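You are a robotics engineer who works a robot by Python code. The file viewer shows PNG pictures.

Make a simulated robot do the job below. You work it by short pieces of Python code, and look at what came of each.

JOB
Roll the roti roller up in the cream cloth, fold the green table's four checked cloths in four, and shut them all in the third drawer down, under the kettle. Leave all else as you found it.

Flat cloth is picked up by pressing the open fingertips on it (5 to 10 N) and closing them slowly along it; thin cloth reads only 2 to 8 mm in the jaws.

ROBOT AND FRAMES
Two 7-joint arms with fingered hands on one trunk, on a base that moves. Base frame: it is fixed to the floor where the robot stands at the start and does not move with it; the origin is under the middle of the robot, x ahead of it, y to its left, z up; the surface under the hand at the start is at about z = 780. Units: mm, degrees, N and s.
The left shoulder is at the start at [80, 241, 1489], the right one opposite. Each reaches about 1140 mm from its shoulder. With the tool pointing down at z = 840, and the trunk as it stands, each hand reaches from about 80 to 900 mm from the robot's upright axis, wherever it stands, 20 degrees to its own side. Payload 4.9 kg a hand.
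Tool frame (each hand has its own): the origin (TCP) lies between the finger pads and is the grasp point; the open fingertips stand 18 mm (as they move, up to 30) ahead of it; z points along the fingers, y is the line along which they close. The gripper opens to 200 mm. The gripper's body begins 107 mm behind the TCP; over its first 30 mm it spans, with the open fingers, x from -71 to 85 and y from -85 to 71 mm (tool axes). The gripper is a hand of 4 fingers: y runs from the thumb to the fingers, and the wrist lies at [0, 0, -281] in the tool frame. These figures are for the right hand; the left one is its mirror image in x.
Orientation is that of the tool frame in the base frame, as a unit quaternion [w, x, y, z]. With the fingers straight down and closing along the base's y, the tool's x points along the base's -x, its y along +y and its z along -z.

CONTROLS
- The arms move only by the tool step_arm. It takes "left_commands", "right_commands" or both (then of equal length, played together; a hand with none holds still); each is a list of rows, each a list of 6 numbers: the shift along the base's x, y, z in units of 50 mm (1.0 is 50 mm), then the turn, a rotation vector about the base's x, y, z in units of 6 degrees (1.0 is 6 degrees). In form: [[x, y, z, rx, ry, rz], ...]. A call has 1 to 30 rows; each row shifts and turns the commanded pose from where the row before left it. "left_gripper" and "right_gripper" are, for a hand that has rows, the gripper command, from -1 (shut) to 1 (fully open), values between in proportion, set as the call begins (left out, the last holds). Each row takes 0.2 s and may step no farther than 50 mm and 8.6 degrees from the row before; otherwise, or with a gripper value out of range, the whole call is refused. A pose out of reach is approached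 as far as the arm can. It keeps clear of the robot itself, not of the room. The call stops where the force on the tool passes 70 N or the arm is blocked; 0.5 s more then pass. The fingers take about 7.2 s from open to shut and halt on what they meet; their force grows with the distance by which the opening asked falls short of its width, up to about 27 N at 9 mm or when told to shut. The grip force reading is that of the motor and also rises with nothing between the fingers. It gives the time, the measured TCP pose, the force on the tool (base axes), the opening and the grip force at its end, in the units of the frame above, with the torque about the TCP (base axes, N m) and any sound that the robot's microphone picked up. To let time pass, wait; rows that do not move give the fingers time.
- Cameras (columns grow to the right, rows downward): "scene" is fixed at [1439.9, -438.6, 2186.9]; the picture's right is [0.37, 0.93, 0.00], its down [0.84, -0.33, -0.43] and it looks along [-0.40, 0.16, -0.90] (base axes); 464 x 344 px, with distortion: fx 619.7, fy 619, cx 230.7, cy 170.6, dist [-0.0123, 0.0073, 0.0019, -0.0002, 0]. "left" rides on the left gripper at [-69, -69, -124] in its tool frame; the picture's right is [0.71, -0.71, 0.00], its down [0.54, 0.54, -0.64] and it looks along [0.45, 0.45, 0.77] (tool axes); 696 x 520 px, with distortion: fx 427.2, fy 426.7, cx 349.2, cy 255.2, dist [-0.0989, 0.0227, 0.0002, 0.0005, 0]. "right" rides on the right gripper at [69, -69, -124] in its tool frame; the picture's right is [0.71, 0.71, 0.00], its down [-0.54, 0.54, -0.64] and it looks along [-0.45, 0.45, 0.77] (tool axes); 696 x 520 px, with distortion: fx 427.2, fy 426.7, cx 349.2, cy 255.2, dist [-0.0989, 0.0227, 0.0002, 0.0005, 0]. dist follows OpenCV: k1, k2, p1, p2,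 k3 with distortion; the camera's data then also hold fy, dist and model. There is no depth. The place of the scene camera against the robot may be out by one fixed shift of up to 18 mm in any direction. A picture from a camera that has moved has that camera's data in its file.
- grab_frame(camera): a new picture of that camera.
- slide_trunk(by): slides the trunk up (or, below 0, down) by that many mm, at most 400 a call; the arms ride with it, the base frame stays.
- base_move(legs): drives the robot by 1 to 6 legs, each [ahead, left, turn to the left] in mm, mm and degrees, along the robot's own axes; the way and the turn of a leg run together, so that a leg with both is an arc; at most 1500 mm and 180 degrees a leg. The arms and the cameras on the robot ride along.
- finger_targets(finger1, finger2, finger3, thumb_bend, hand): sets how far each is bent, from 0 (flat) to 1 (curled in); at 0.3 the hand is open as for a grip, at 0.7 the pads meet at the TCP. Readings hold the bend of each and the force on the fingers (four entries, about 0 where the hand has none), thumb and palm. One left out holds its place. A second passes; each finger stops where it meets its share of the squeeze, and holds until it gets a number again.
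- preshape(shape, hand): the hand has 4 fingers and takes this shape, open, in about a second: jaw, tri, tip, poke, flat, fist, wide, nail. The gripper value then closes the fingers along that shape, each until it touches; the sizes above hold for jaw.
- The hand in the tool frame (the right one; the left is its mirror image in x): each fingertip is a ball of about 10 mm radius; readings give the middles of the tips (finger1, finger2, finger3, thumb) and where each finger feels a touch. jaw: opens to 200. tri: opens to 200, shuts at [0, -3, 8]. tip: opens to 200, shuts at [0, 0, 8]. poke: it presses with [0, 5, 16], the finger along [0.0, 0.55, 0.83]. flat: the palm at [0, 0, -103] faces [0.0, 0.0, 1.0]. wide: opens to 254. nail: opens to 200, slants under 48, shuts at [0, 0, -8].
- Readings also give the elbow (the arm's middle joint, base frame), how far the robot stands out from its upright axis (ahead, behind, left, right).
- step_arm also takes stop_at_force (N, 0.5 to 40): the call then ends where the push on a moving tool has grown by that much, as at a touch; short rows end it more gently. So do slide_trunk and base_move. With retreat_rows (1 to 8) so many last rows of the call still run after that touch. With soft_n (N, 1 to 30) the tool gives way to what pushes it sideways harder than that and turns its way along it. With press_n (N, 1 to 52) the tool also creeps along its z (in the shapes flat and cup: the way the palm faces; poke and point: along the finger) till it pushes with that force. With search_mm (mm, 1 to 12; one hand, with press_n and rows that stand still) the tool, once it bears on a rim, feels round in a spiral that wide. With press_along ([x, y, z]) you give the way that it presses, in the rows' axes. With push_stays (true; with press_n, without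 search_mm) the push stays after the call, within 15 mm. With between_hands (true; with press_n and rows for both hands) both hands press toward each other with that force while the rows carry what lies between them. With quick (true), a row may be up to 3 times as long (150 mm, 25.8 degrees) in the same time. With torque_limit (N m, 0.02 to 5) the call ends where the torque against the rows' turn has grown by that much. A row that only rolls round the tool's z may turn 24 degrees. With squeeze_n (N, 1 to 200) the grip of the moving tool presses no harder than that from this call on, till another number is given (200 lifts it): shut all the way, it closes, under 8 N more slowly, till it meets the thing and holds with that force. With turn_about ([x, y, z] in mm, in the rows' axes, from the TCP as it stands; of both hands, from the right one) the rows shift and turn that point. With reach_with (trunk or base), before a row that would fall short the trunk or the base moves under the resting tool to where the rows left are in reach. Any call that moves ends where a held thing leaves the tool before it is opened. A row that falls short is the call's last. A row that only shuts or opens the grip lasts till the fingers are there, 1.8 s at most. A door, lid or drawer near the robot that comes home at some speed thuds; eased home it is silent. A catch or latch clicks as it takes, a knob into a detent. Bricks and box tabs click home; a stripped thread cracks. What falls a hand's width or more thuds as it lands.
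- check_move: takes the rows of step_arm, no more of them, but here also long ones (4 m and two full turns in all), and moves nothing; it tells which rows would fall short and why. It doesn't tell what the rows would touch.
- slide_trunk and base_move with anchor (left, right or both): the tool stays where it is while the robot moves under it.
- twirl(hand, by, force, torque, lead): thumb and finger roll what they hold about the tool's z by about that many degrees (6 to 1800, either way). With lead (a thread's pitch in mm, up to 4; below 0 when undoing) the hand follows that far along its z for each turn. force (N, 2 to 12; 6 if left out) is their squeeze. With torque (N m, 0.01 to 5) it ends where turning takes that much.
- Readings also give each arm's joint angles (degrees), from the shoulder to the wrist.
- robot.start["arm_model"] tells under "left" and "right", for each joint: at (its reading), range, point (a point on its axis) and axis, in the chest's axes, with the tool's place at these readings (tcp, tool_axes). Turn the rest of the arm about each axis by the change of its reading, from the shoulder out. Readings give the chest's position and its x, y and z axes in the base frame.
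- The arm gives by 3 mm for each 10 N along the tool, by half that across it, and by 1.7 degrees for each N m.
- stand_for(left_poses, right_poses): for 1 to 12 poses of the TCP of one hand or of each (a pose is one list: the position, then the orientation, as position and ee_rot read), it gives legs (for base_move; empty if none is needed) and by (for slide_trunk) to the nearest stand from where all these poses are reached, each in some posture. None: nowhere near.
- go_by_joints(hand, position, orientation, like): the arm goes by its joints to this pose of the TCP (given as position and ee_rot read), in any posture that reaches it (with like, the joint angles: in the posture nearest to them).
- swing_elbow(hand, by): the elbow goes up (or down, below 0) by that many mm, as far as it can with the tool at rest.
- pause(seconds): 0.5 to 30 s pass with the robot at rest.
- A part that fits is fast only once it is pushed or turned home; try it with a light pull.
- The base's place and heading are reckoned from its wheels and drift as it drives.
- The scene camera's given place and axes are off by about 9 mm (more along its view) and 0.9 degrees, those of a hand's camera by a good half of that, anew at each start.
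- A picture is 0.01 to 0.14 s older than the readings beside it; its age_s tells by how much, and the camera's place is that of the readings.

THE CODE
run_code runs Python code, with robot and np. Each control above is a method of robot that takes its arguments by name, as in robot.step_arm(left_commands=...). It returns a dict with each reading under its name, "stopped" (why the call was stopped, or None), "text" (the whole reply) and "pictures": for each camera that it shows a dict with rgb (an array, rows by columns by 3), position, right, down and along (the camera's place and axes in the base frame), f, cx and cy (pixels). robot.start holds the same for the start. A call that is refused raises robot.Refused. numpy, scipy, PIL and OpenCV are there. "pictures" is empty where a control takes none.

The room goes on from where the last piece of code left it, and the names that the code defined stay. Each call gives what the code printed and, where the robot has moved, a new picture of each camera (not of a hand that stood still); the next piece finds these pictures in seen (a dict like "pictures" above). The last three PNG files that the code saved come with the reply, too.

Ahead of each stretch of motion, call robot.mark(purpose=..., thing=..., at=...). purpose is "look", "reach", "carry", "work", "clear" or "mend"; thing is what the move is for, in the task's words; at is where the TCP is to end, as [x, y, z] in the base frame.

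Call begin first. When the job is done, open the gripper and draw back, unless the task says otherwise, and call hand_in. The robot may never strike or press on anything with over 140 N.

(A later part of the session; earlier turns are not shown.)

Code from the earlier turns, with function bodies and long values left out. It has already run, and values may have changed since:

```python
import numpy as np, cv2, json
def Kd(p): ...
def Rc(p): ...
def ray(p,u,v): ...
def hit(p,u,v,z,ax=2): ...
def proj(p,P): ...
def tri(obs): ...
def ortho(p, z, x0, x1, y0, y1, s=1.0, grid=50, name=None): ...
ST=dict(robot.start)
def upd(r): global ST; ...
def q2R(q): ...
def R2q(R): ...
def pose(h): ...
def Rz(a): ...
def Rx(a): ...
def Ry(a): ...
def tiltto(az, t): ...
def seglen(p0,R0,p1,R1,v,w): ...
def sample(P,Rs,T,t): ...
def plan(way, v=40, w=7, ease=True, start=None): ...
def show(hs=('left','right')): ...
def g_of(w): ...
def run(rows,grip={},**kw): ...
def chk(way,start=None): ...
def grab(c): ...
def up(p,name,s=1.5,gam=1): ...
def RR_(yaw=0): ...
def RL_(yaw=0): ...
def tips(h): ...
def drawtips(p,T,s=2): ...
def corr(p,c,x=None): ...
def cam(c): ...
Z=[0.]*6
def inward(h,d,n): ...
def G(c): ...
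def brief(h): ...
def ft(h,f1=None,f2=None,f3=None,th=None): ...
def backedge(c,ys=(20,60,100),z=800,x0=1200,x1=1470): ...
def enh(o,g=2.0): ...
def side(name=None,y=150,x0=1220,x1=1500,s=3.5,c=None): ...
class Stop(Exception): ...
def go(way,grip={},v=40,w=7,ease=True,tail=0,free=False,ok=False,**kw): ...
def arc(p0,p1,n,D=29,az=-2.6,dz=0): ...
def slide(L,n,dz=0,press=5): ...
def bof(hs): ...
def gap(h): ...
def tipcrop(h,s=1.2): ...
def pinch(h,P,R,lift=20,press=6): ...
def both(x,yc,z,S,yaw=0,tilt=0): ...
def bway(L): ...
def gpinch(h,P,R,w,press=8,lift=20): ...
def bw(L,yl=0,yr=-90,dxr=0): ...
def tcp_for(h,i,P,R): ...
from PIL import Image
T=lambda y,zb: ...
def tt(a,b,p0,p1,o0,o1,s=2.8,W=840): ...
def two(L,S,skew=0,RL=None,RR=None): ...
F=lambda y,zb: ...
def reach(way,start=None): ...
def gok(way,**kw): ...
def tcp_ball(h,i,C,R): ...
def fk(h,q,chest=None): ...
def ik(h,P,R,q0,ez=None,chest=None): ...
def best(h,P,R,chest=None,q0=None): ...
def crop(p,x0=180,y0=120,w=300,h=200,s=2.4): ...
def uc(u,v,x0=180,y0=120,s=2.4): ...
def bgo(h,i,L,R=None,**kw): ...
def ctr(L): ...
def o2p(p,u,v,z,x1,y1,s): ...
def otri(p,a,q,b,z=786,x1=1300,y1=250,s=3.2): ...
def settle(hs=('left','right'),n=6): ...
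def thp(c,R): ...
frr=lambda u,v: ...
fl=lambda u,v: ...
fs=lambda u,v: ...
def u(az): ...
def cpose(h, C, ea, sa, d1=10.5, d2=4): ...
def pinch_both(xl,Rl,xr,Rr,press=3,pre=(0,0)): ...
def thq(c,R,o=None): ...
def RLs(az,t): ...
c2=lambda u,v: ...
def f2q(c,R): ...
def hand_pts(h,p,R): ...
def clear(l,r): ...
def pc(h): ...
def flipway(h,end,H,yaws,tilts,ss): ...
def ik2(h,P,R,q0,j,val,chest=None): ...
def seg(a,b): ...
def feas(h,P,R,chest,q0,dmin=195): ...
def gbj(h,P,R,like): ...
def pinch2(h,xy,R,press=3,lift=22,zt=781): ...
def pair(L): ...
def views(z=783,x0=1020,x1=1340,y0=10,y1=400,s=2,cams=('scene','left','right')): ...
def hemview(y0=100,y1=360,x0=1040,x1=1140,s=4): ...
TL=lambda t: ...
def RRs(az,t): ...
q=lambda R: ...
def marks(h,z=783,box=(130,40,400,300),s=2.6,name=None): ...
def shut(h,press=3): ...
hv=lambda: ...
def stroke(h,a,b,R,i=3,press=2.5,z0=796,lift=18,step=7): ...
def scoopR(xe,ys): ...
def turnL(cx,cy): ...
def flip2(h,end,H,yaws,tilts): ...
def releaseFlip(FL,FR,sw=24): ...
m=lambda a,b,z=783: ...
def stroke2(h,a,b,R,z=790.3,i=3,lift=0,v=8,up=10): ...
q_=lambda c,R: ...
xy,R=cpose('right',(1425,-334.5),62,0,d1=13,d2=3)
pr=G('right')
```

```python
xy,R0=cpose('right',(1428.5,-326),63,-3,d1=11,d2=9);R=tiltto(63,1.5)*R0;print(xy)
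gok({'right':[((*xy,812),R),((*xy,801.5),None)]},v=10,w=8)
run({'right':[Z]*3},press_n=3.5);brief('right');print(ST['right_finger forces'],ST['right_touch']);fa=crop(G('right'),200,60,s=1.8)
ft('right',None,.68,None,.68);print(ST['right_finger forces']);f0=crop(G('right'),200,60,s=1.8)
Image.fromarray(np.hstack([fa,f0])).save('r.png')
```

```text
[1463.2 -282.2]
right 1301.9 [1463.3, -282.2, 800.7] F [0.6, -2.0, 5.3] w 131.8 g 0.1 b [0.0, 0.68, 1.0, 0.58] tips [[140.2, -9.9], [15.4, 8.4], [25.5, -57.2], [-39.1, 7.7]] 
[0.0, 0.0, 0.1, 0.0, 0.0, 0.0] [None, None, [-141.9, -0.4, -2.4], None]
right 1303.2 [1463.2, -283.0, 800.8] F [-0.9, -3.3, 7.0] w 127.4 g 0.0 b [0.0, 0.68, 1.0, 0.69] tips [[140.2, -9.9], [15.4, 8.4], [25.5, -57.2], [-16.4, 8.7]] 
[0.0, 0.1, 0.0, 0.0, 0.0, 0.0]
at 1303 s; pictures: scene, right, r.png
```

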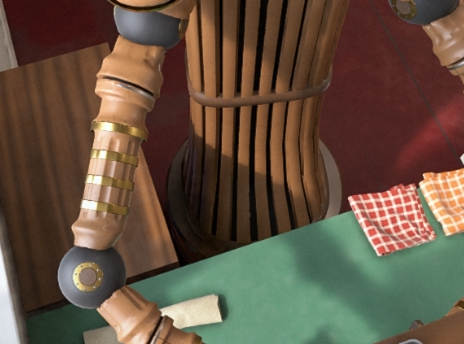

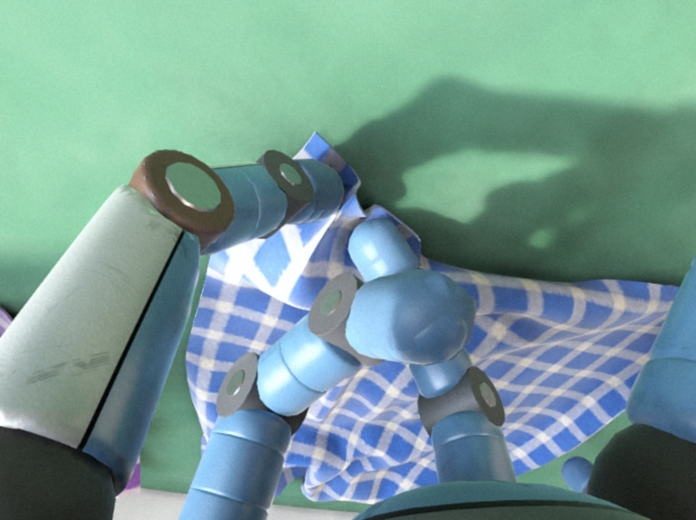

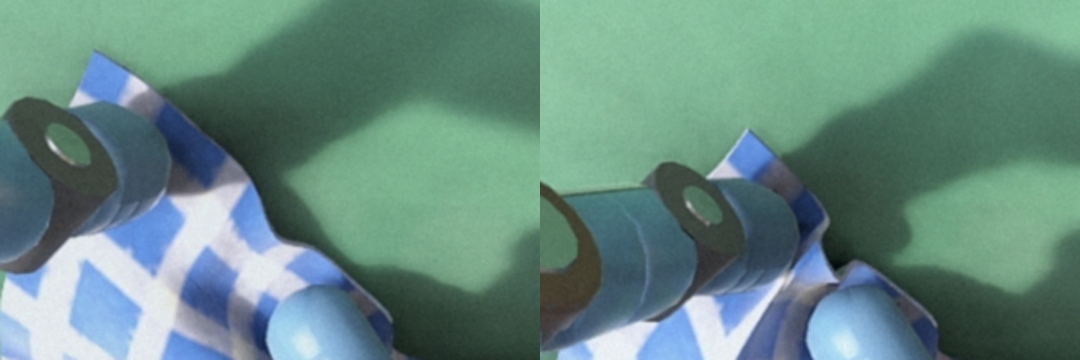

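```python
ft('right',None,.77,None,.77)
gok({'right':[((*xy,825),R0)]},v=10);print(gap('right'),gap('left'))
Image.fromarray(crop(G('right'),200,60,s=3)).save('r.png')
```

```text
right 1304.6 [1463.2, -282.2, 799.4] F [-0.1, -1.8, 1.7] w 126.4 g 0.1 b [0.0, 0.69, 1.0, 0.7] tips [[140.2, -9.9], [13.0, 6.5], [25.5, -57.2], [-6.1, 5.2]] 
19.297927349847704 19.513585011473417
at 1306 s; pictures: scene, right, r.png
```

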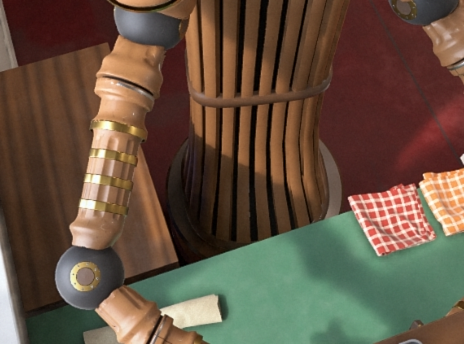

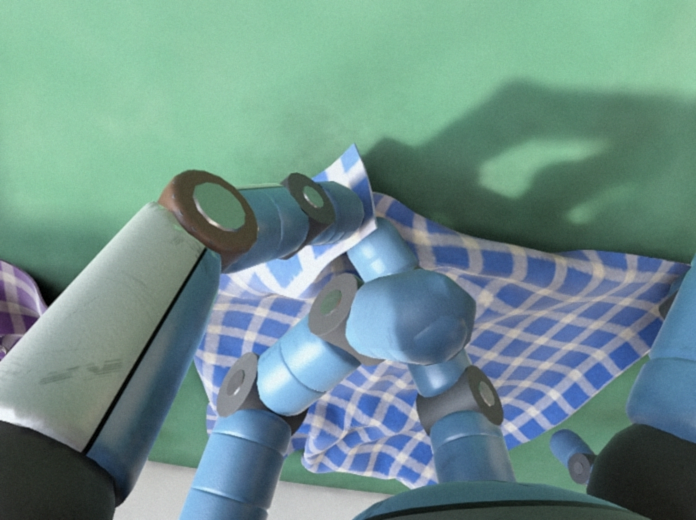

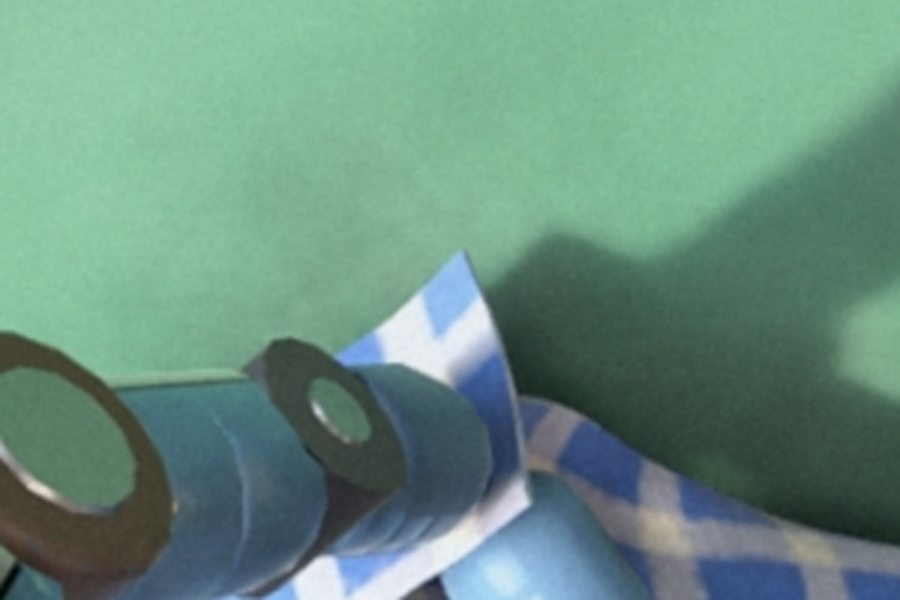

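```python
yc=-143
robot.mark(purpose='carry',thing='blue checked cloth',at=[1010,yc+115,1045])
W=pair([(1455,-170,870,90,212,0,-20),(1430,-155,970,90,216,0,-8),(1405,-145,1065,90,220,0,0)])
gok(W,v=25);print(gap('left'),gap('right'))
def bmove(x,y,hd=None,**kw):
    X,Y,H=ST['robot x, y, heading'];a=np.radians(H);dx,dy=x-X,y-Y
    legs=[[float(dx*np.cos(a)+dy*np.sin(a)),float(-dx*np.sin(a)+dy*np.cos(a)),0]]
    if hd is not None and abs(hd-H)>.5: legs.append([0,0,float(hd-H)])
    r=upd(robot.base_move(legs=legs,**kw));print(r['stopped'],ST['robot x, y, heading']);return r
bmove(560,-57)
r=upd(robot.slide_trunk(by=125));print(r['stopped'],ST['chest position']);brief('left');brief('right')
upd(robot.pause(seconds=1))
P={c:G(c) for c in ('scene','left','right')}
for c in P: Image.fromarray(P[c]['rgb']).resize((928,688) if c=='scene' else (696,520)).save(c[0]+'.png')
```

```text
19.513585011473417 20.565991344936425
None [553.5, -53.1, -12.3]
None [561.4, -55.9, 1439.8]
left 1314.2 [1211.0, -32.5, 1189.0] F [-0.6, -1.0, -1.1] w 52.9 g 0.0 b [1.0, 0.69, 0.0, 0.7] tips [[25.8, -57.1], [13.1, 7.1], [140.0, -10.3], [-6.2, 4.4]] 
right 1314.2 [1212.1, -252.5, 1189.4] F [0.0, -0.2, -0.8] w 126.4 g 0.0 b [0.0, 0.69, 1.0, 0.71] tips [[140.2, -9.9], [14.3, 7.4], [25.5, -57.2], [-6.1, 5.2]]
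at 1317 s; pictures: scene, right, left, s.png, l.png, r.png
```

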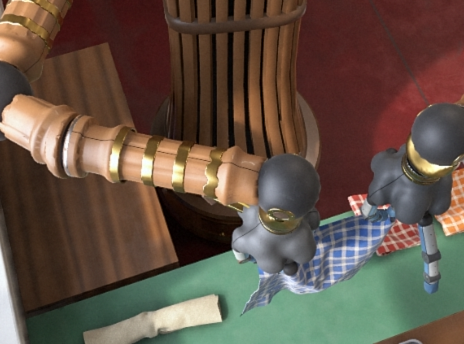

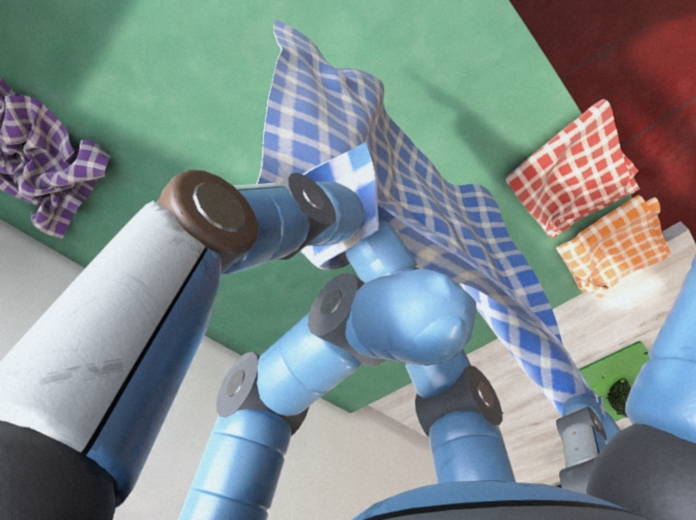

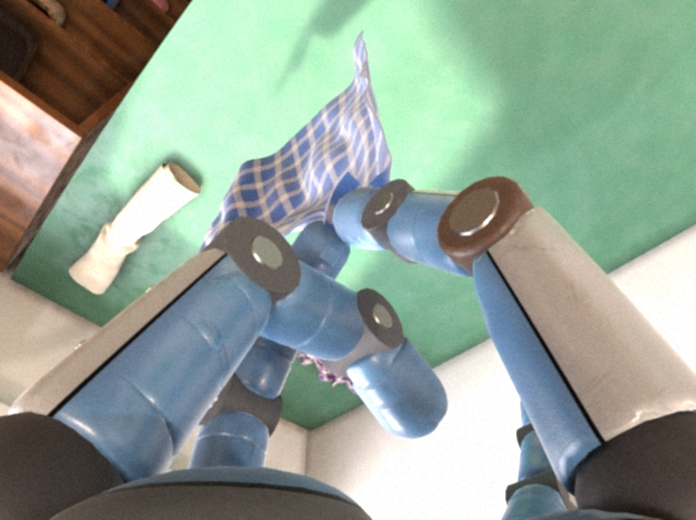

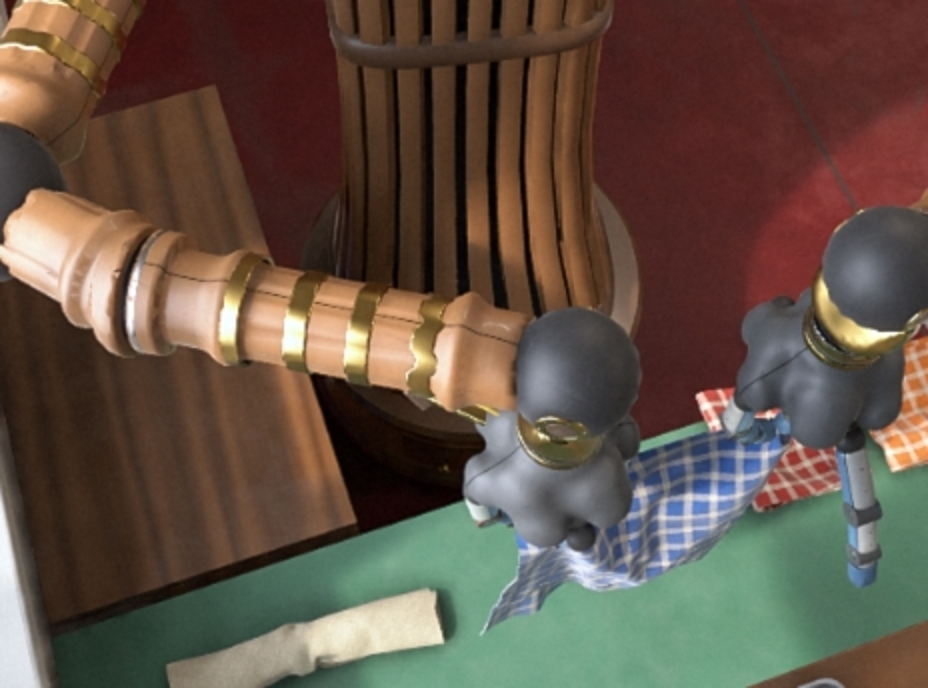

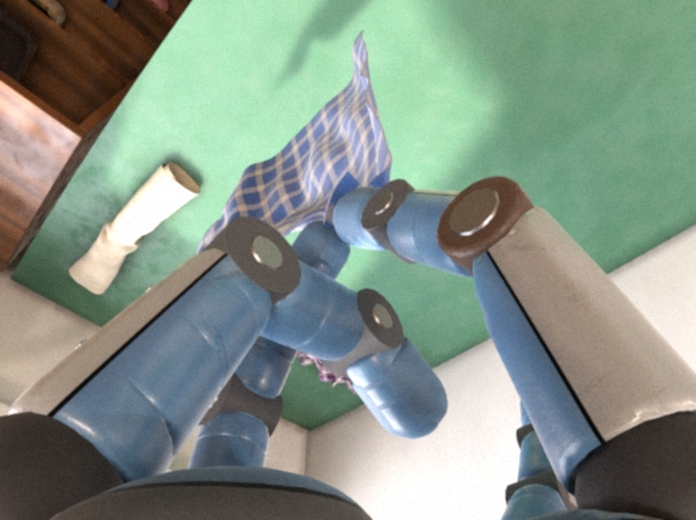

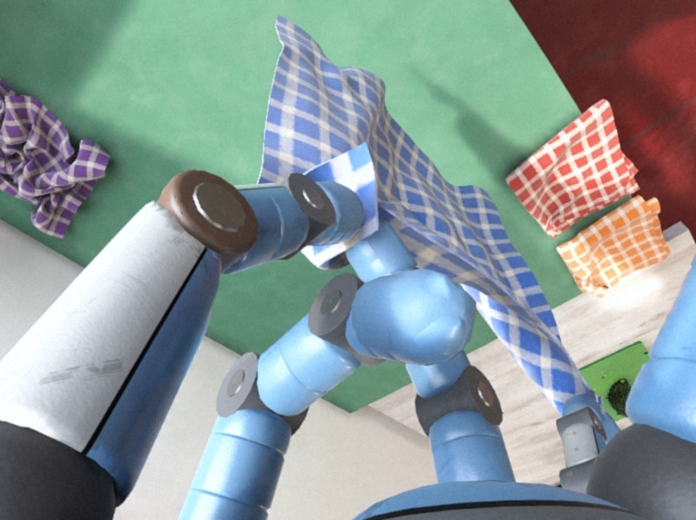

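```python
print(tri([(P['right'],278,16),(P['scene'],241,316.5)]),tri([(P['right'],480,187),(P['left'],361,32)]),pc('left'),pc('right'))
yc=-139
robot.mark(purpose='work',thing='blue checked cloth',at=[1305,yc+115,845])
gok(two([(1110,yc,1165),(1025,yc,1105),(1010,yc,1048)],230,skew=3),v=30);print(gap('left'),gap('right'))
upd(robot.pause(seconds=.6))
gok(two([(1065,yc,1030),(1120,yc,995),(1180,yc,935),(1235,yc,875),(1270,yc,850),(1300,yc,844)],232,skew=6),v=20)
print(gap('left'),gap('right'))
P=views(cams=('scene',),x0=1020,x1=1320,y0=-340,y1=60,s=2.6)
```

```text
(array([1238.7, -314.3,  901.6]), array([3.9, 3.9])) (array([1218.2,  -19.6,  872.8]), array([2.1, 2.1])) [1210.5  -35.9 1183.8] [1211.8 -248.2 1184.1]
19.513585011473417 20.565991344936425
19.513585011473417 20.565991344936425
at 1326 s; pictures: scene, right, left, s.png
```

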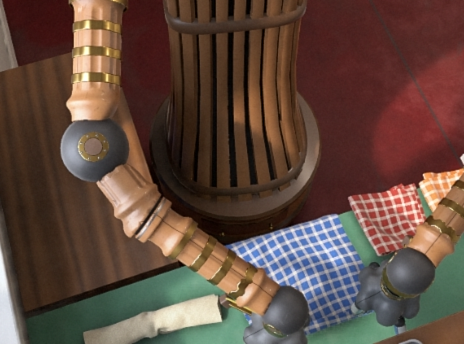

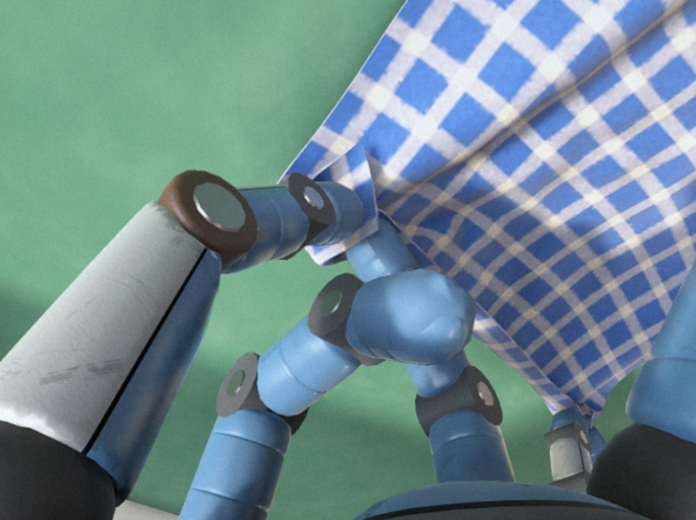

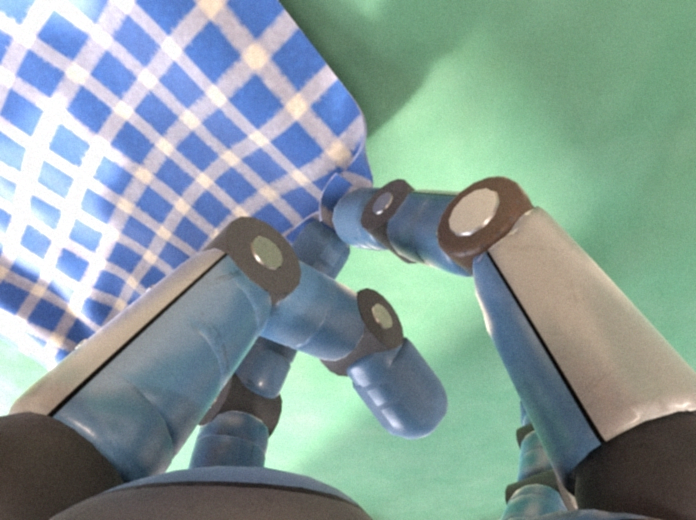

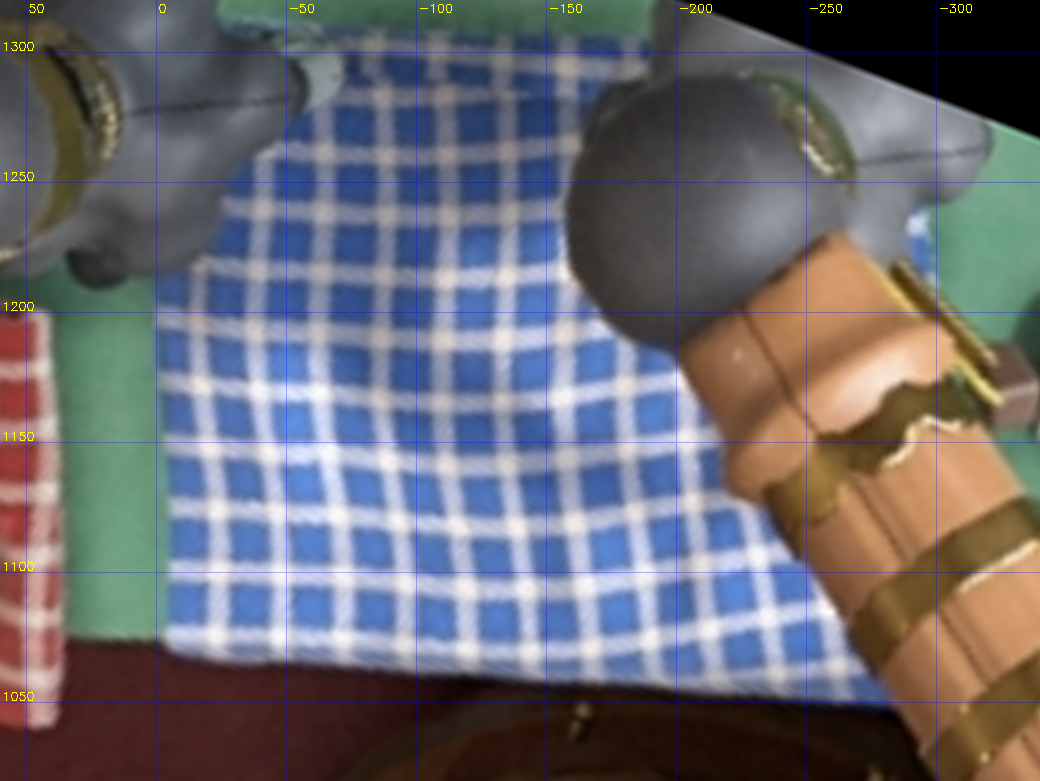

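```python
hv=lambda: ortho(G('scene'),783,1030,1130,yc-185,yc+165,3.6,25)
fr=[hv()]
gok({'left':[(pose('left')[0]+[19,1,-1],None)]},v=6);fr.append(hv())
Image.fromarray(np.vstack(fr)).save('s.png');print(gap('left'),gap('right'),pose('left')[0],pose('right')[0])
```

```text
19.513585011473417 20.565991344936425 [1325.9  -21.5  841.8] [1294.5 -254.1  843.7]
at 1328 s; pictures: scene, left, s.png
```

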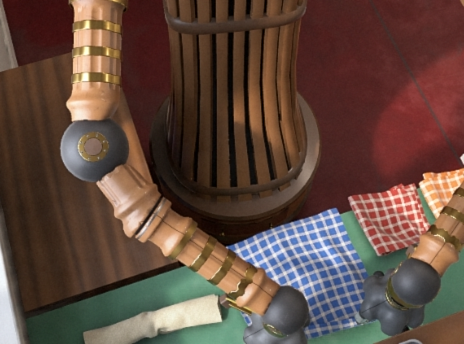

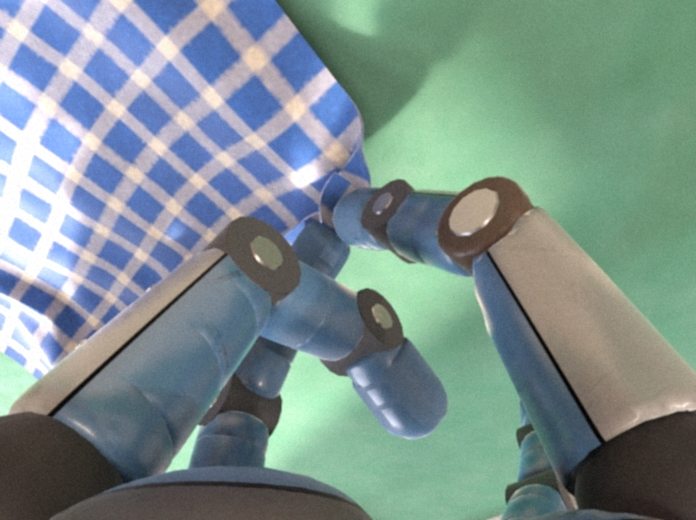

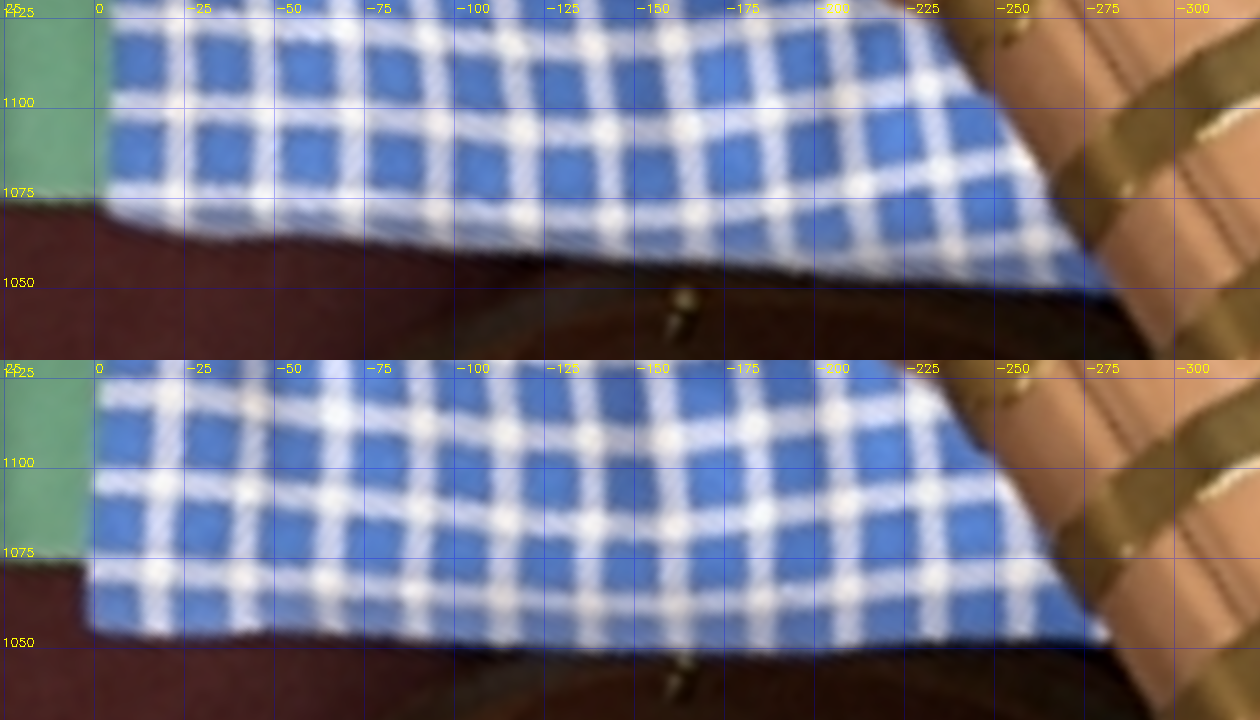

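```python
robot.mark(purpose='work',thing='blue checked cloth',at=[1068,yc+115,802])
W={'left':[((1288,-22,885),RL_(0)),((1218,-23,902),RL_(0)),((1148,-24,876),RL_(0)),((1102,-25,840),RL_(0)),((1080,-26,820),RL_(0))],
   'right':[((1268,-254,880),RR_(0)),((1214,-255,893),RR_(0)),((1154,-255,870),RR_(0)),((1112,-256,838),RR_(0)),((1088,-257,820),RR_(0))]}
gok(W,v=18);print(gap('left'),gap('right'))
P=views(x0=1020,x1=1260,y0=-340,y1=50,s=2.6)
```

```text
19.513585011473417 20.565991344936425
at 1332 s; pictures: scene, right, left, s.png, l.png, r.png
```

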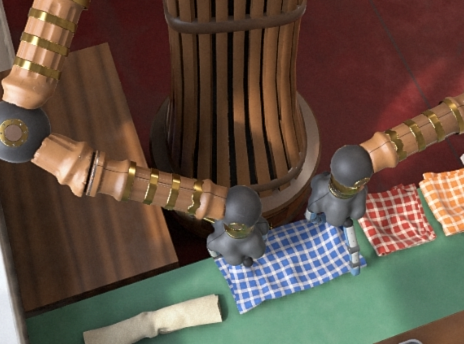

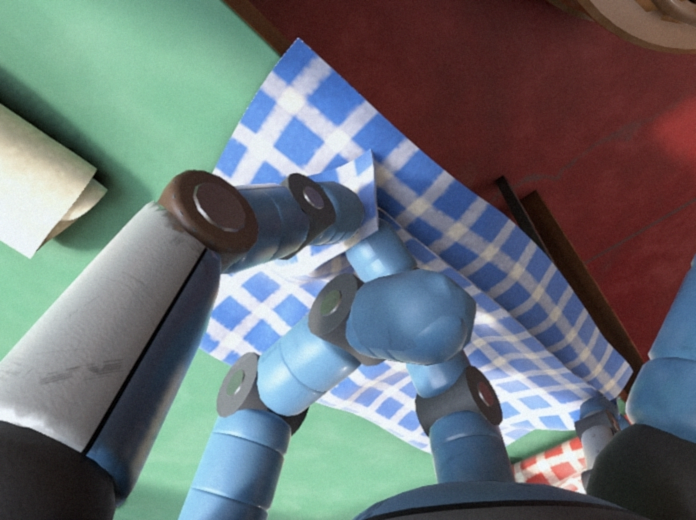

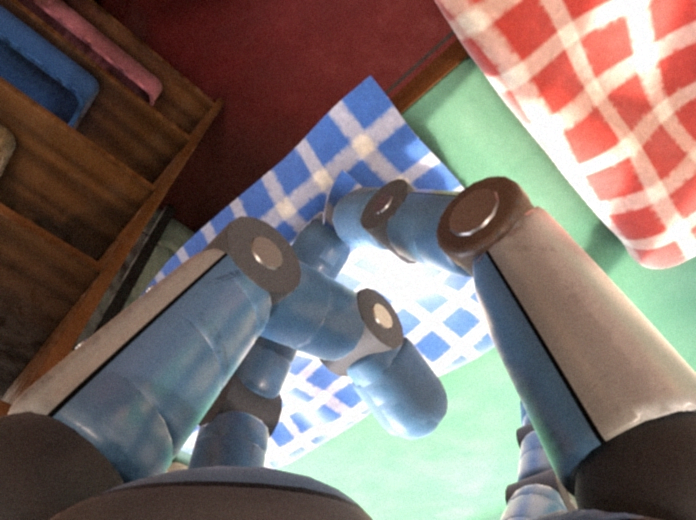

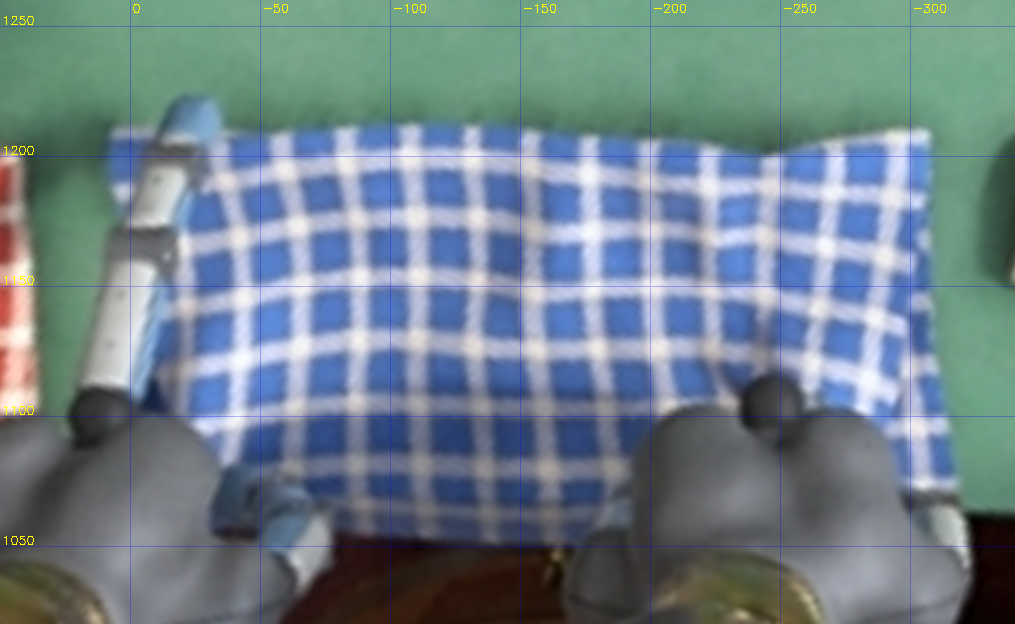

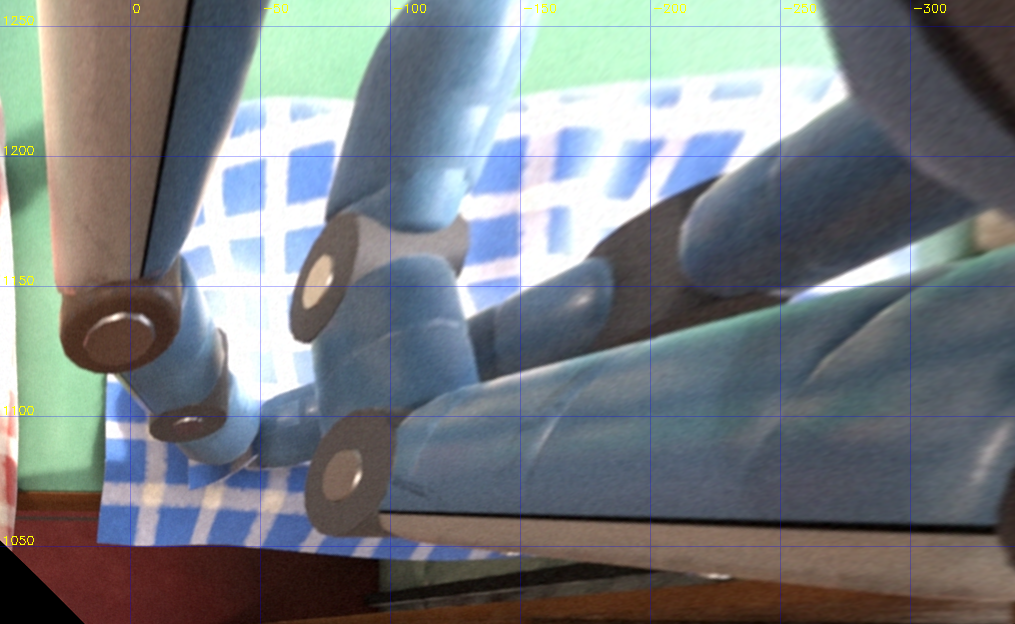

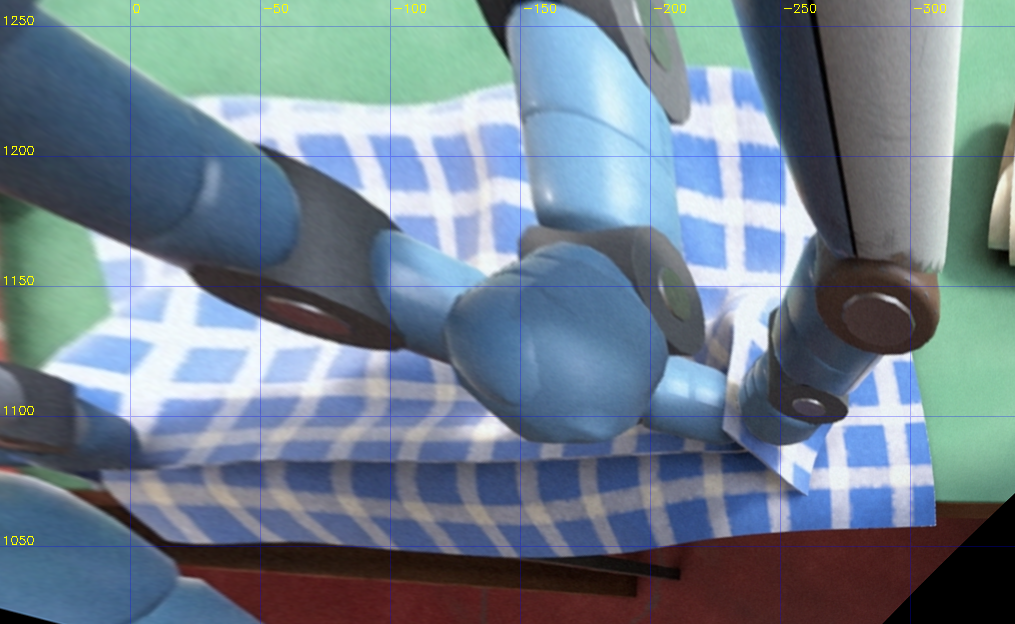

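```python
gok({'left':[((1069,-26,810),RL_(0)),((1063,-26,802),RL_(0))],'right':[((1074,-259,810),RR_(0)),((1067,-260,802),RR_(0))]},v=7)
brief('left');brief('right')
robot.mark(purpose='clear',thing='blue checked cloth',at=[1068,-26,845])
ft('left',None,.68,None,.57);ft('right',None,.68,None,.57)
gok({'left':[((1068,-26,845),RL_(0))],'right':[((1071,-260,845),RR_(0))]},v=15)
P=views(x0=1020,x1=1260,y0=-340,y1=50,s=2.6)
```

```text
left 1333.2 [1063.2, -26.0, 801.6] F [1.1, -2.1, -0.3] w 52.9 g 0.1 b [1.0, 0.69, 0.0, 0.71] tips [[25.8, -57.1], [13.1, 7.1], [140.0, -10.3], [-6.2, 4.4]] 
right 1333.2 [1067.5, -259.9, 802.8] F [1.2, 0.4, 0.6] w 126.4 g 0.0 b [0.0, 0.69, 1.0, 0.71] tips [[140.2, -9.9], [14.3, 7.4], [25.5, -57.2], [-6.1, 5.2]] 
left 1334.6 [1063.0, -26.3, 802.0] F [-0.6, -0.3, -0.2] w 67.3 g 0.1 b [1.0, 0.68, 0.0, 0.57] tips [[25.8, -57.1], [15.9, 7.1], [140.0, -10.3], [-43.3, 8.4]] 
right 1335.9 [1067.4, -260.4, 802.2] F [1.5, -1.0, -0.4] w 132.5 g 0.1 b [0.0, 0.68, 1.0, 0.57] tips [[140.2, -9.9], [14.2, 7.9], [25.5, -57.2], [-41.8, 7.0]]
at 1337 s; pictures: scene, right, left, s.png, l.png, r.png
```

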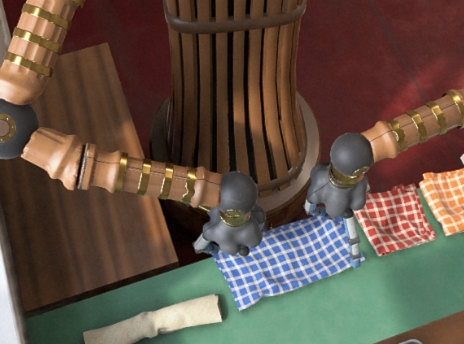

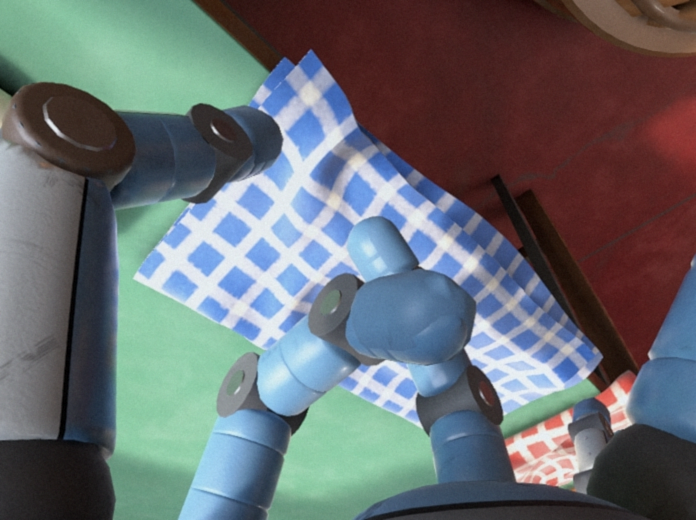

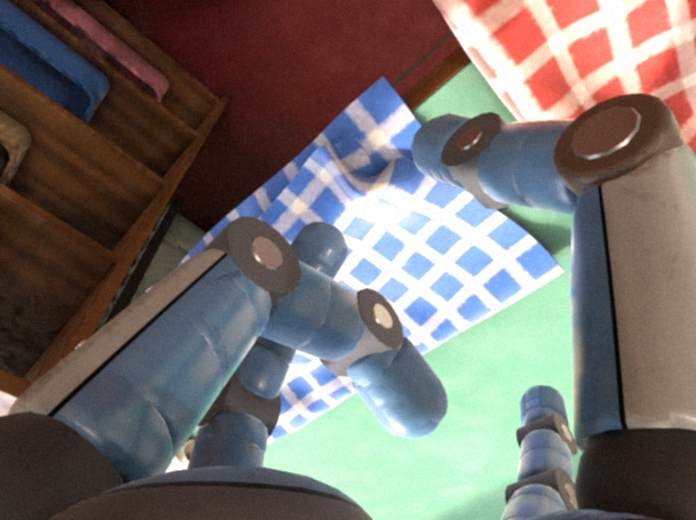

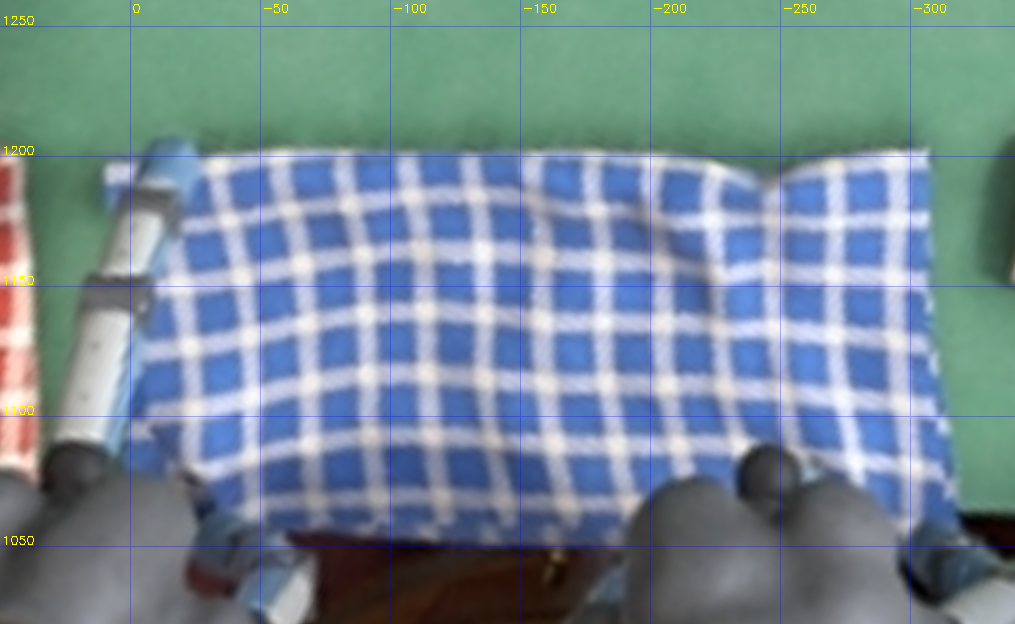

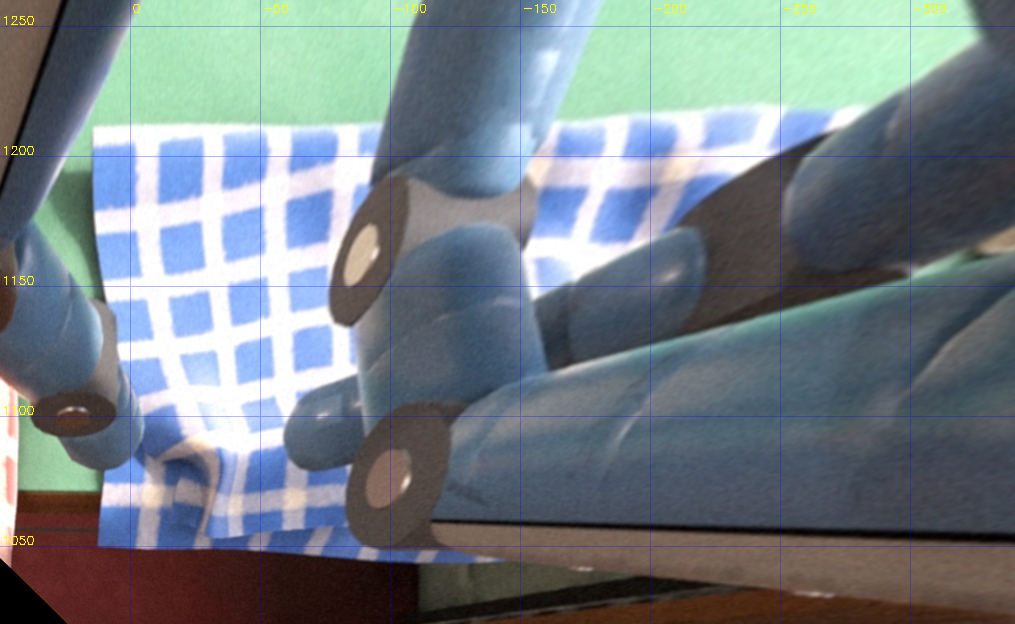

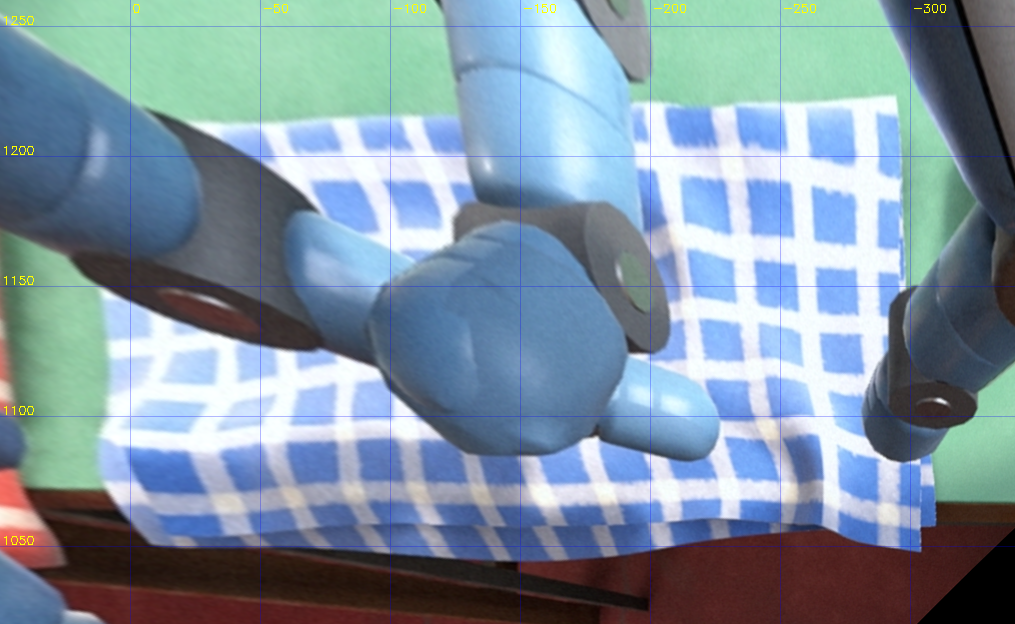

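```python
Image.fromarray(crop(P['left'],280,60,180,180,5.5)).save('l.png')
Image.fromarray(crop(P['right'],520,290,110,110,7)).save('r.png')
```

```text
at 1337 s; pictures: l.png, r.png
```

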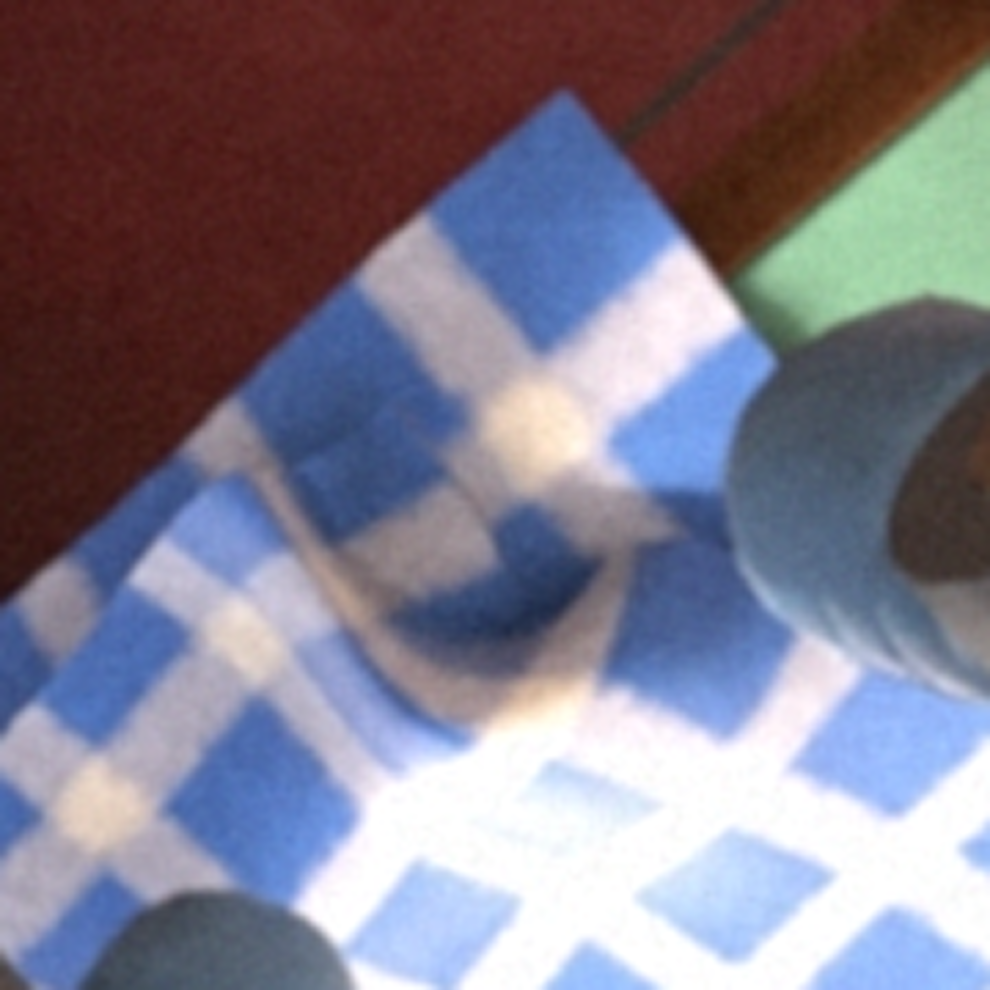

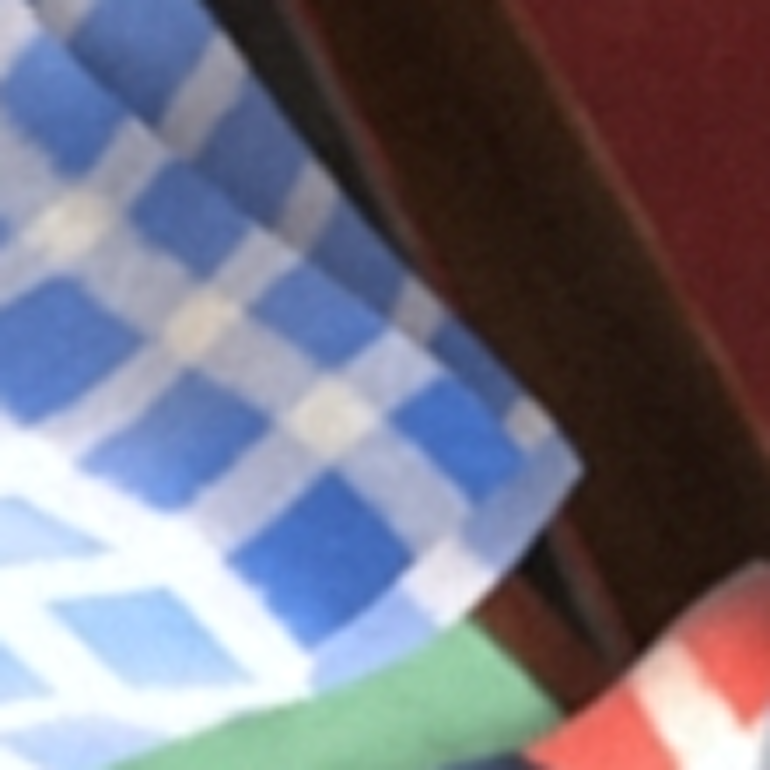

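```python
robot.mark(purpose='work',thing='blue checked cloth',at=[1078,-30,808])
stroke2('left',(1078,-15),(1078,10),tiltto(270,15)*RL_(0),z=791.5,lift=35,up=22)
P=views(x0=1020,x1=1260,y0=-340,y1=50,s=2.6,cams=('left','scene'))
```

```text
F [0.9, -0.9, 2.1] [-1.2, -1.7, 0.7] [1076.9    6.7  792.8]
at 1342 s; pictures: scene, left, l.png, s.png
```

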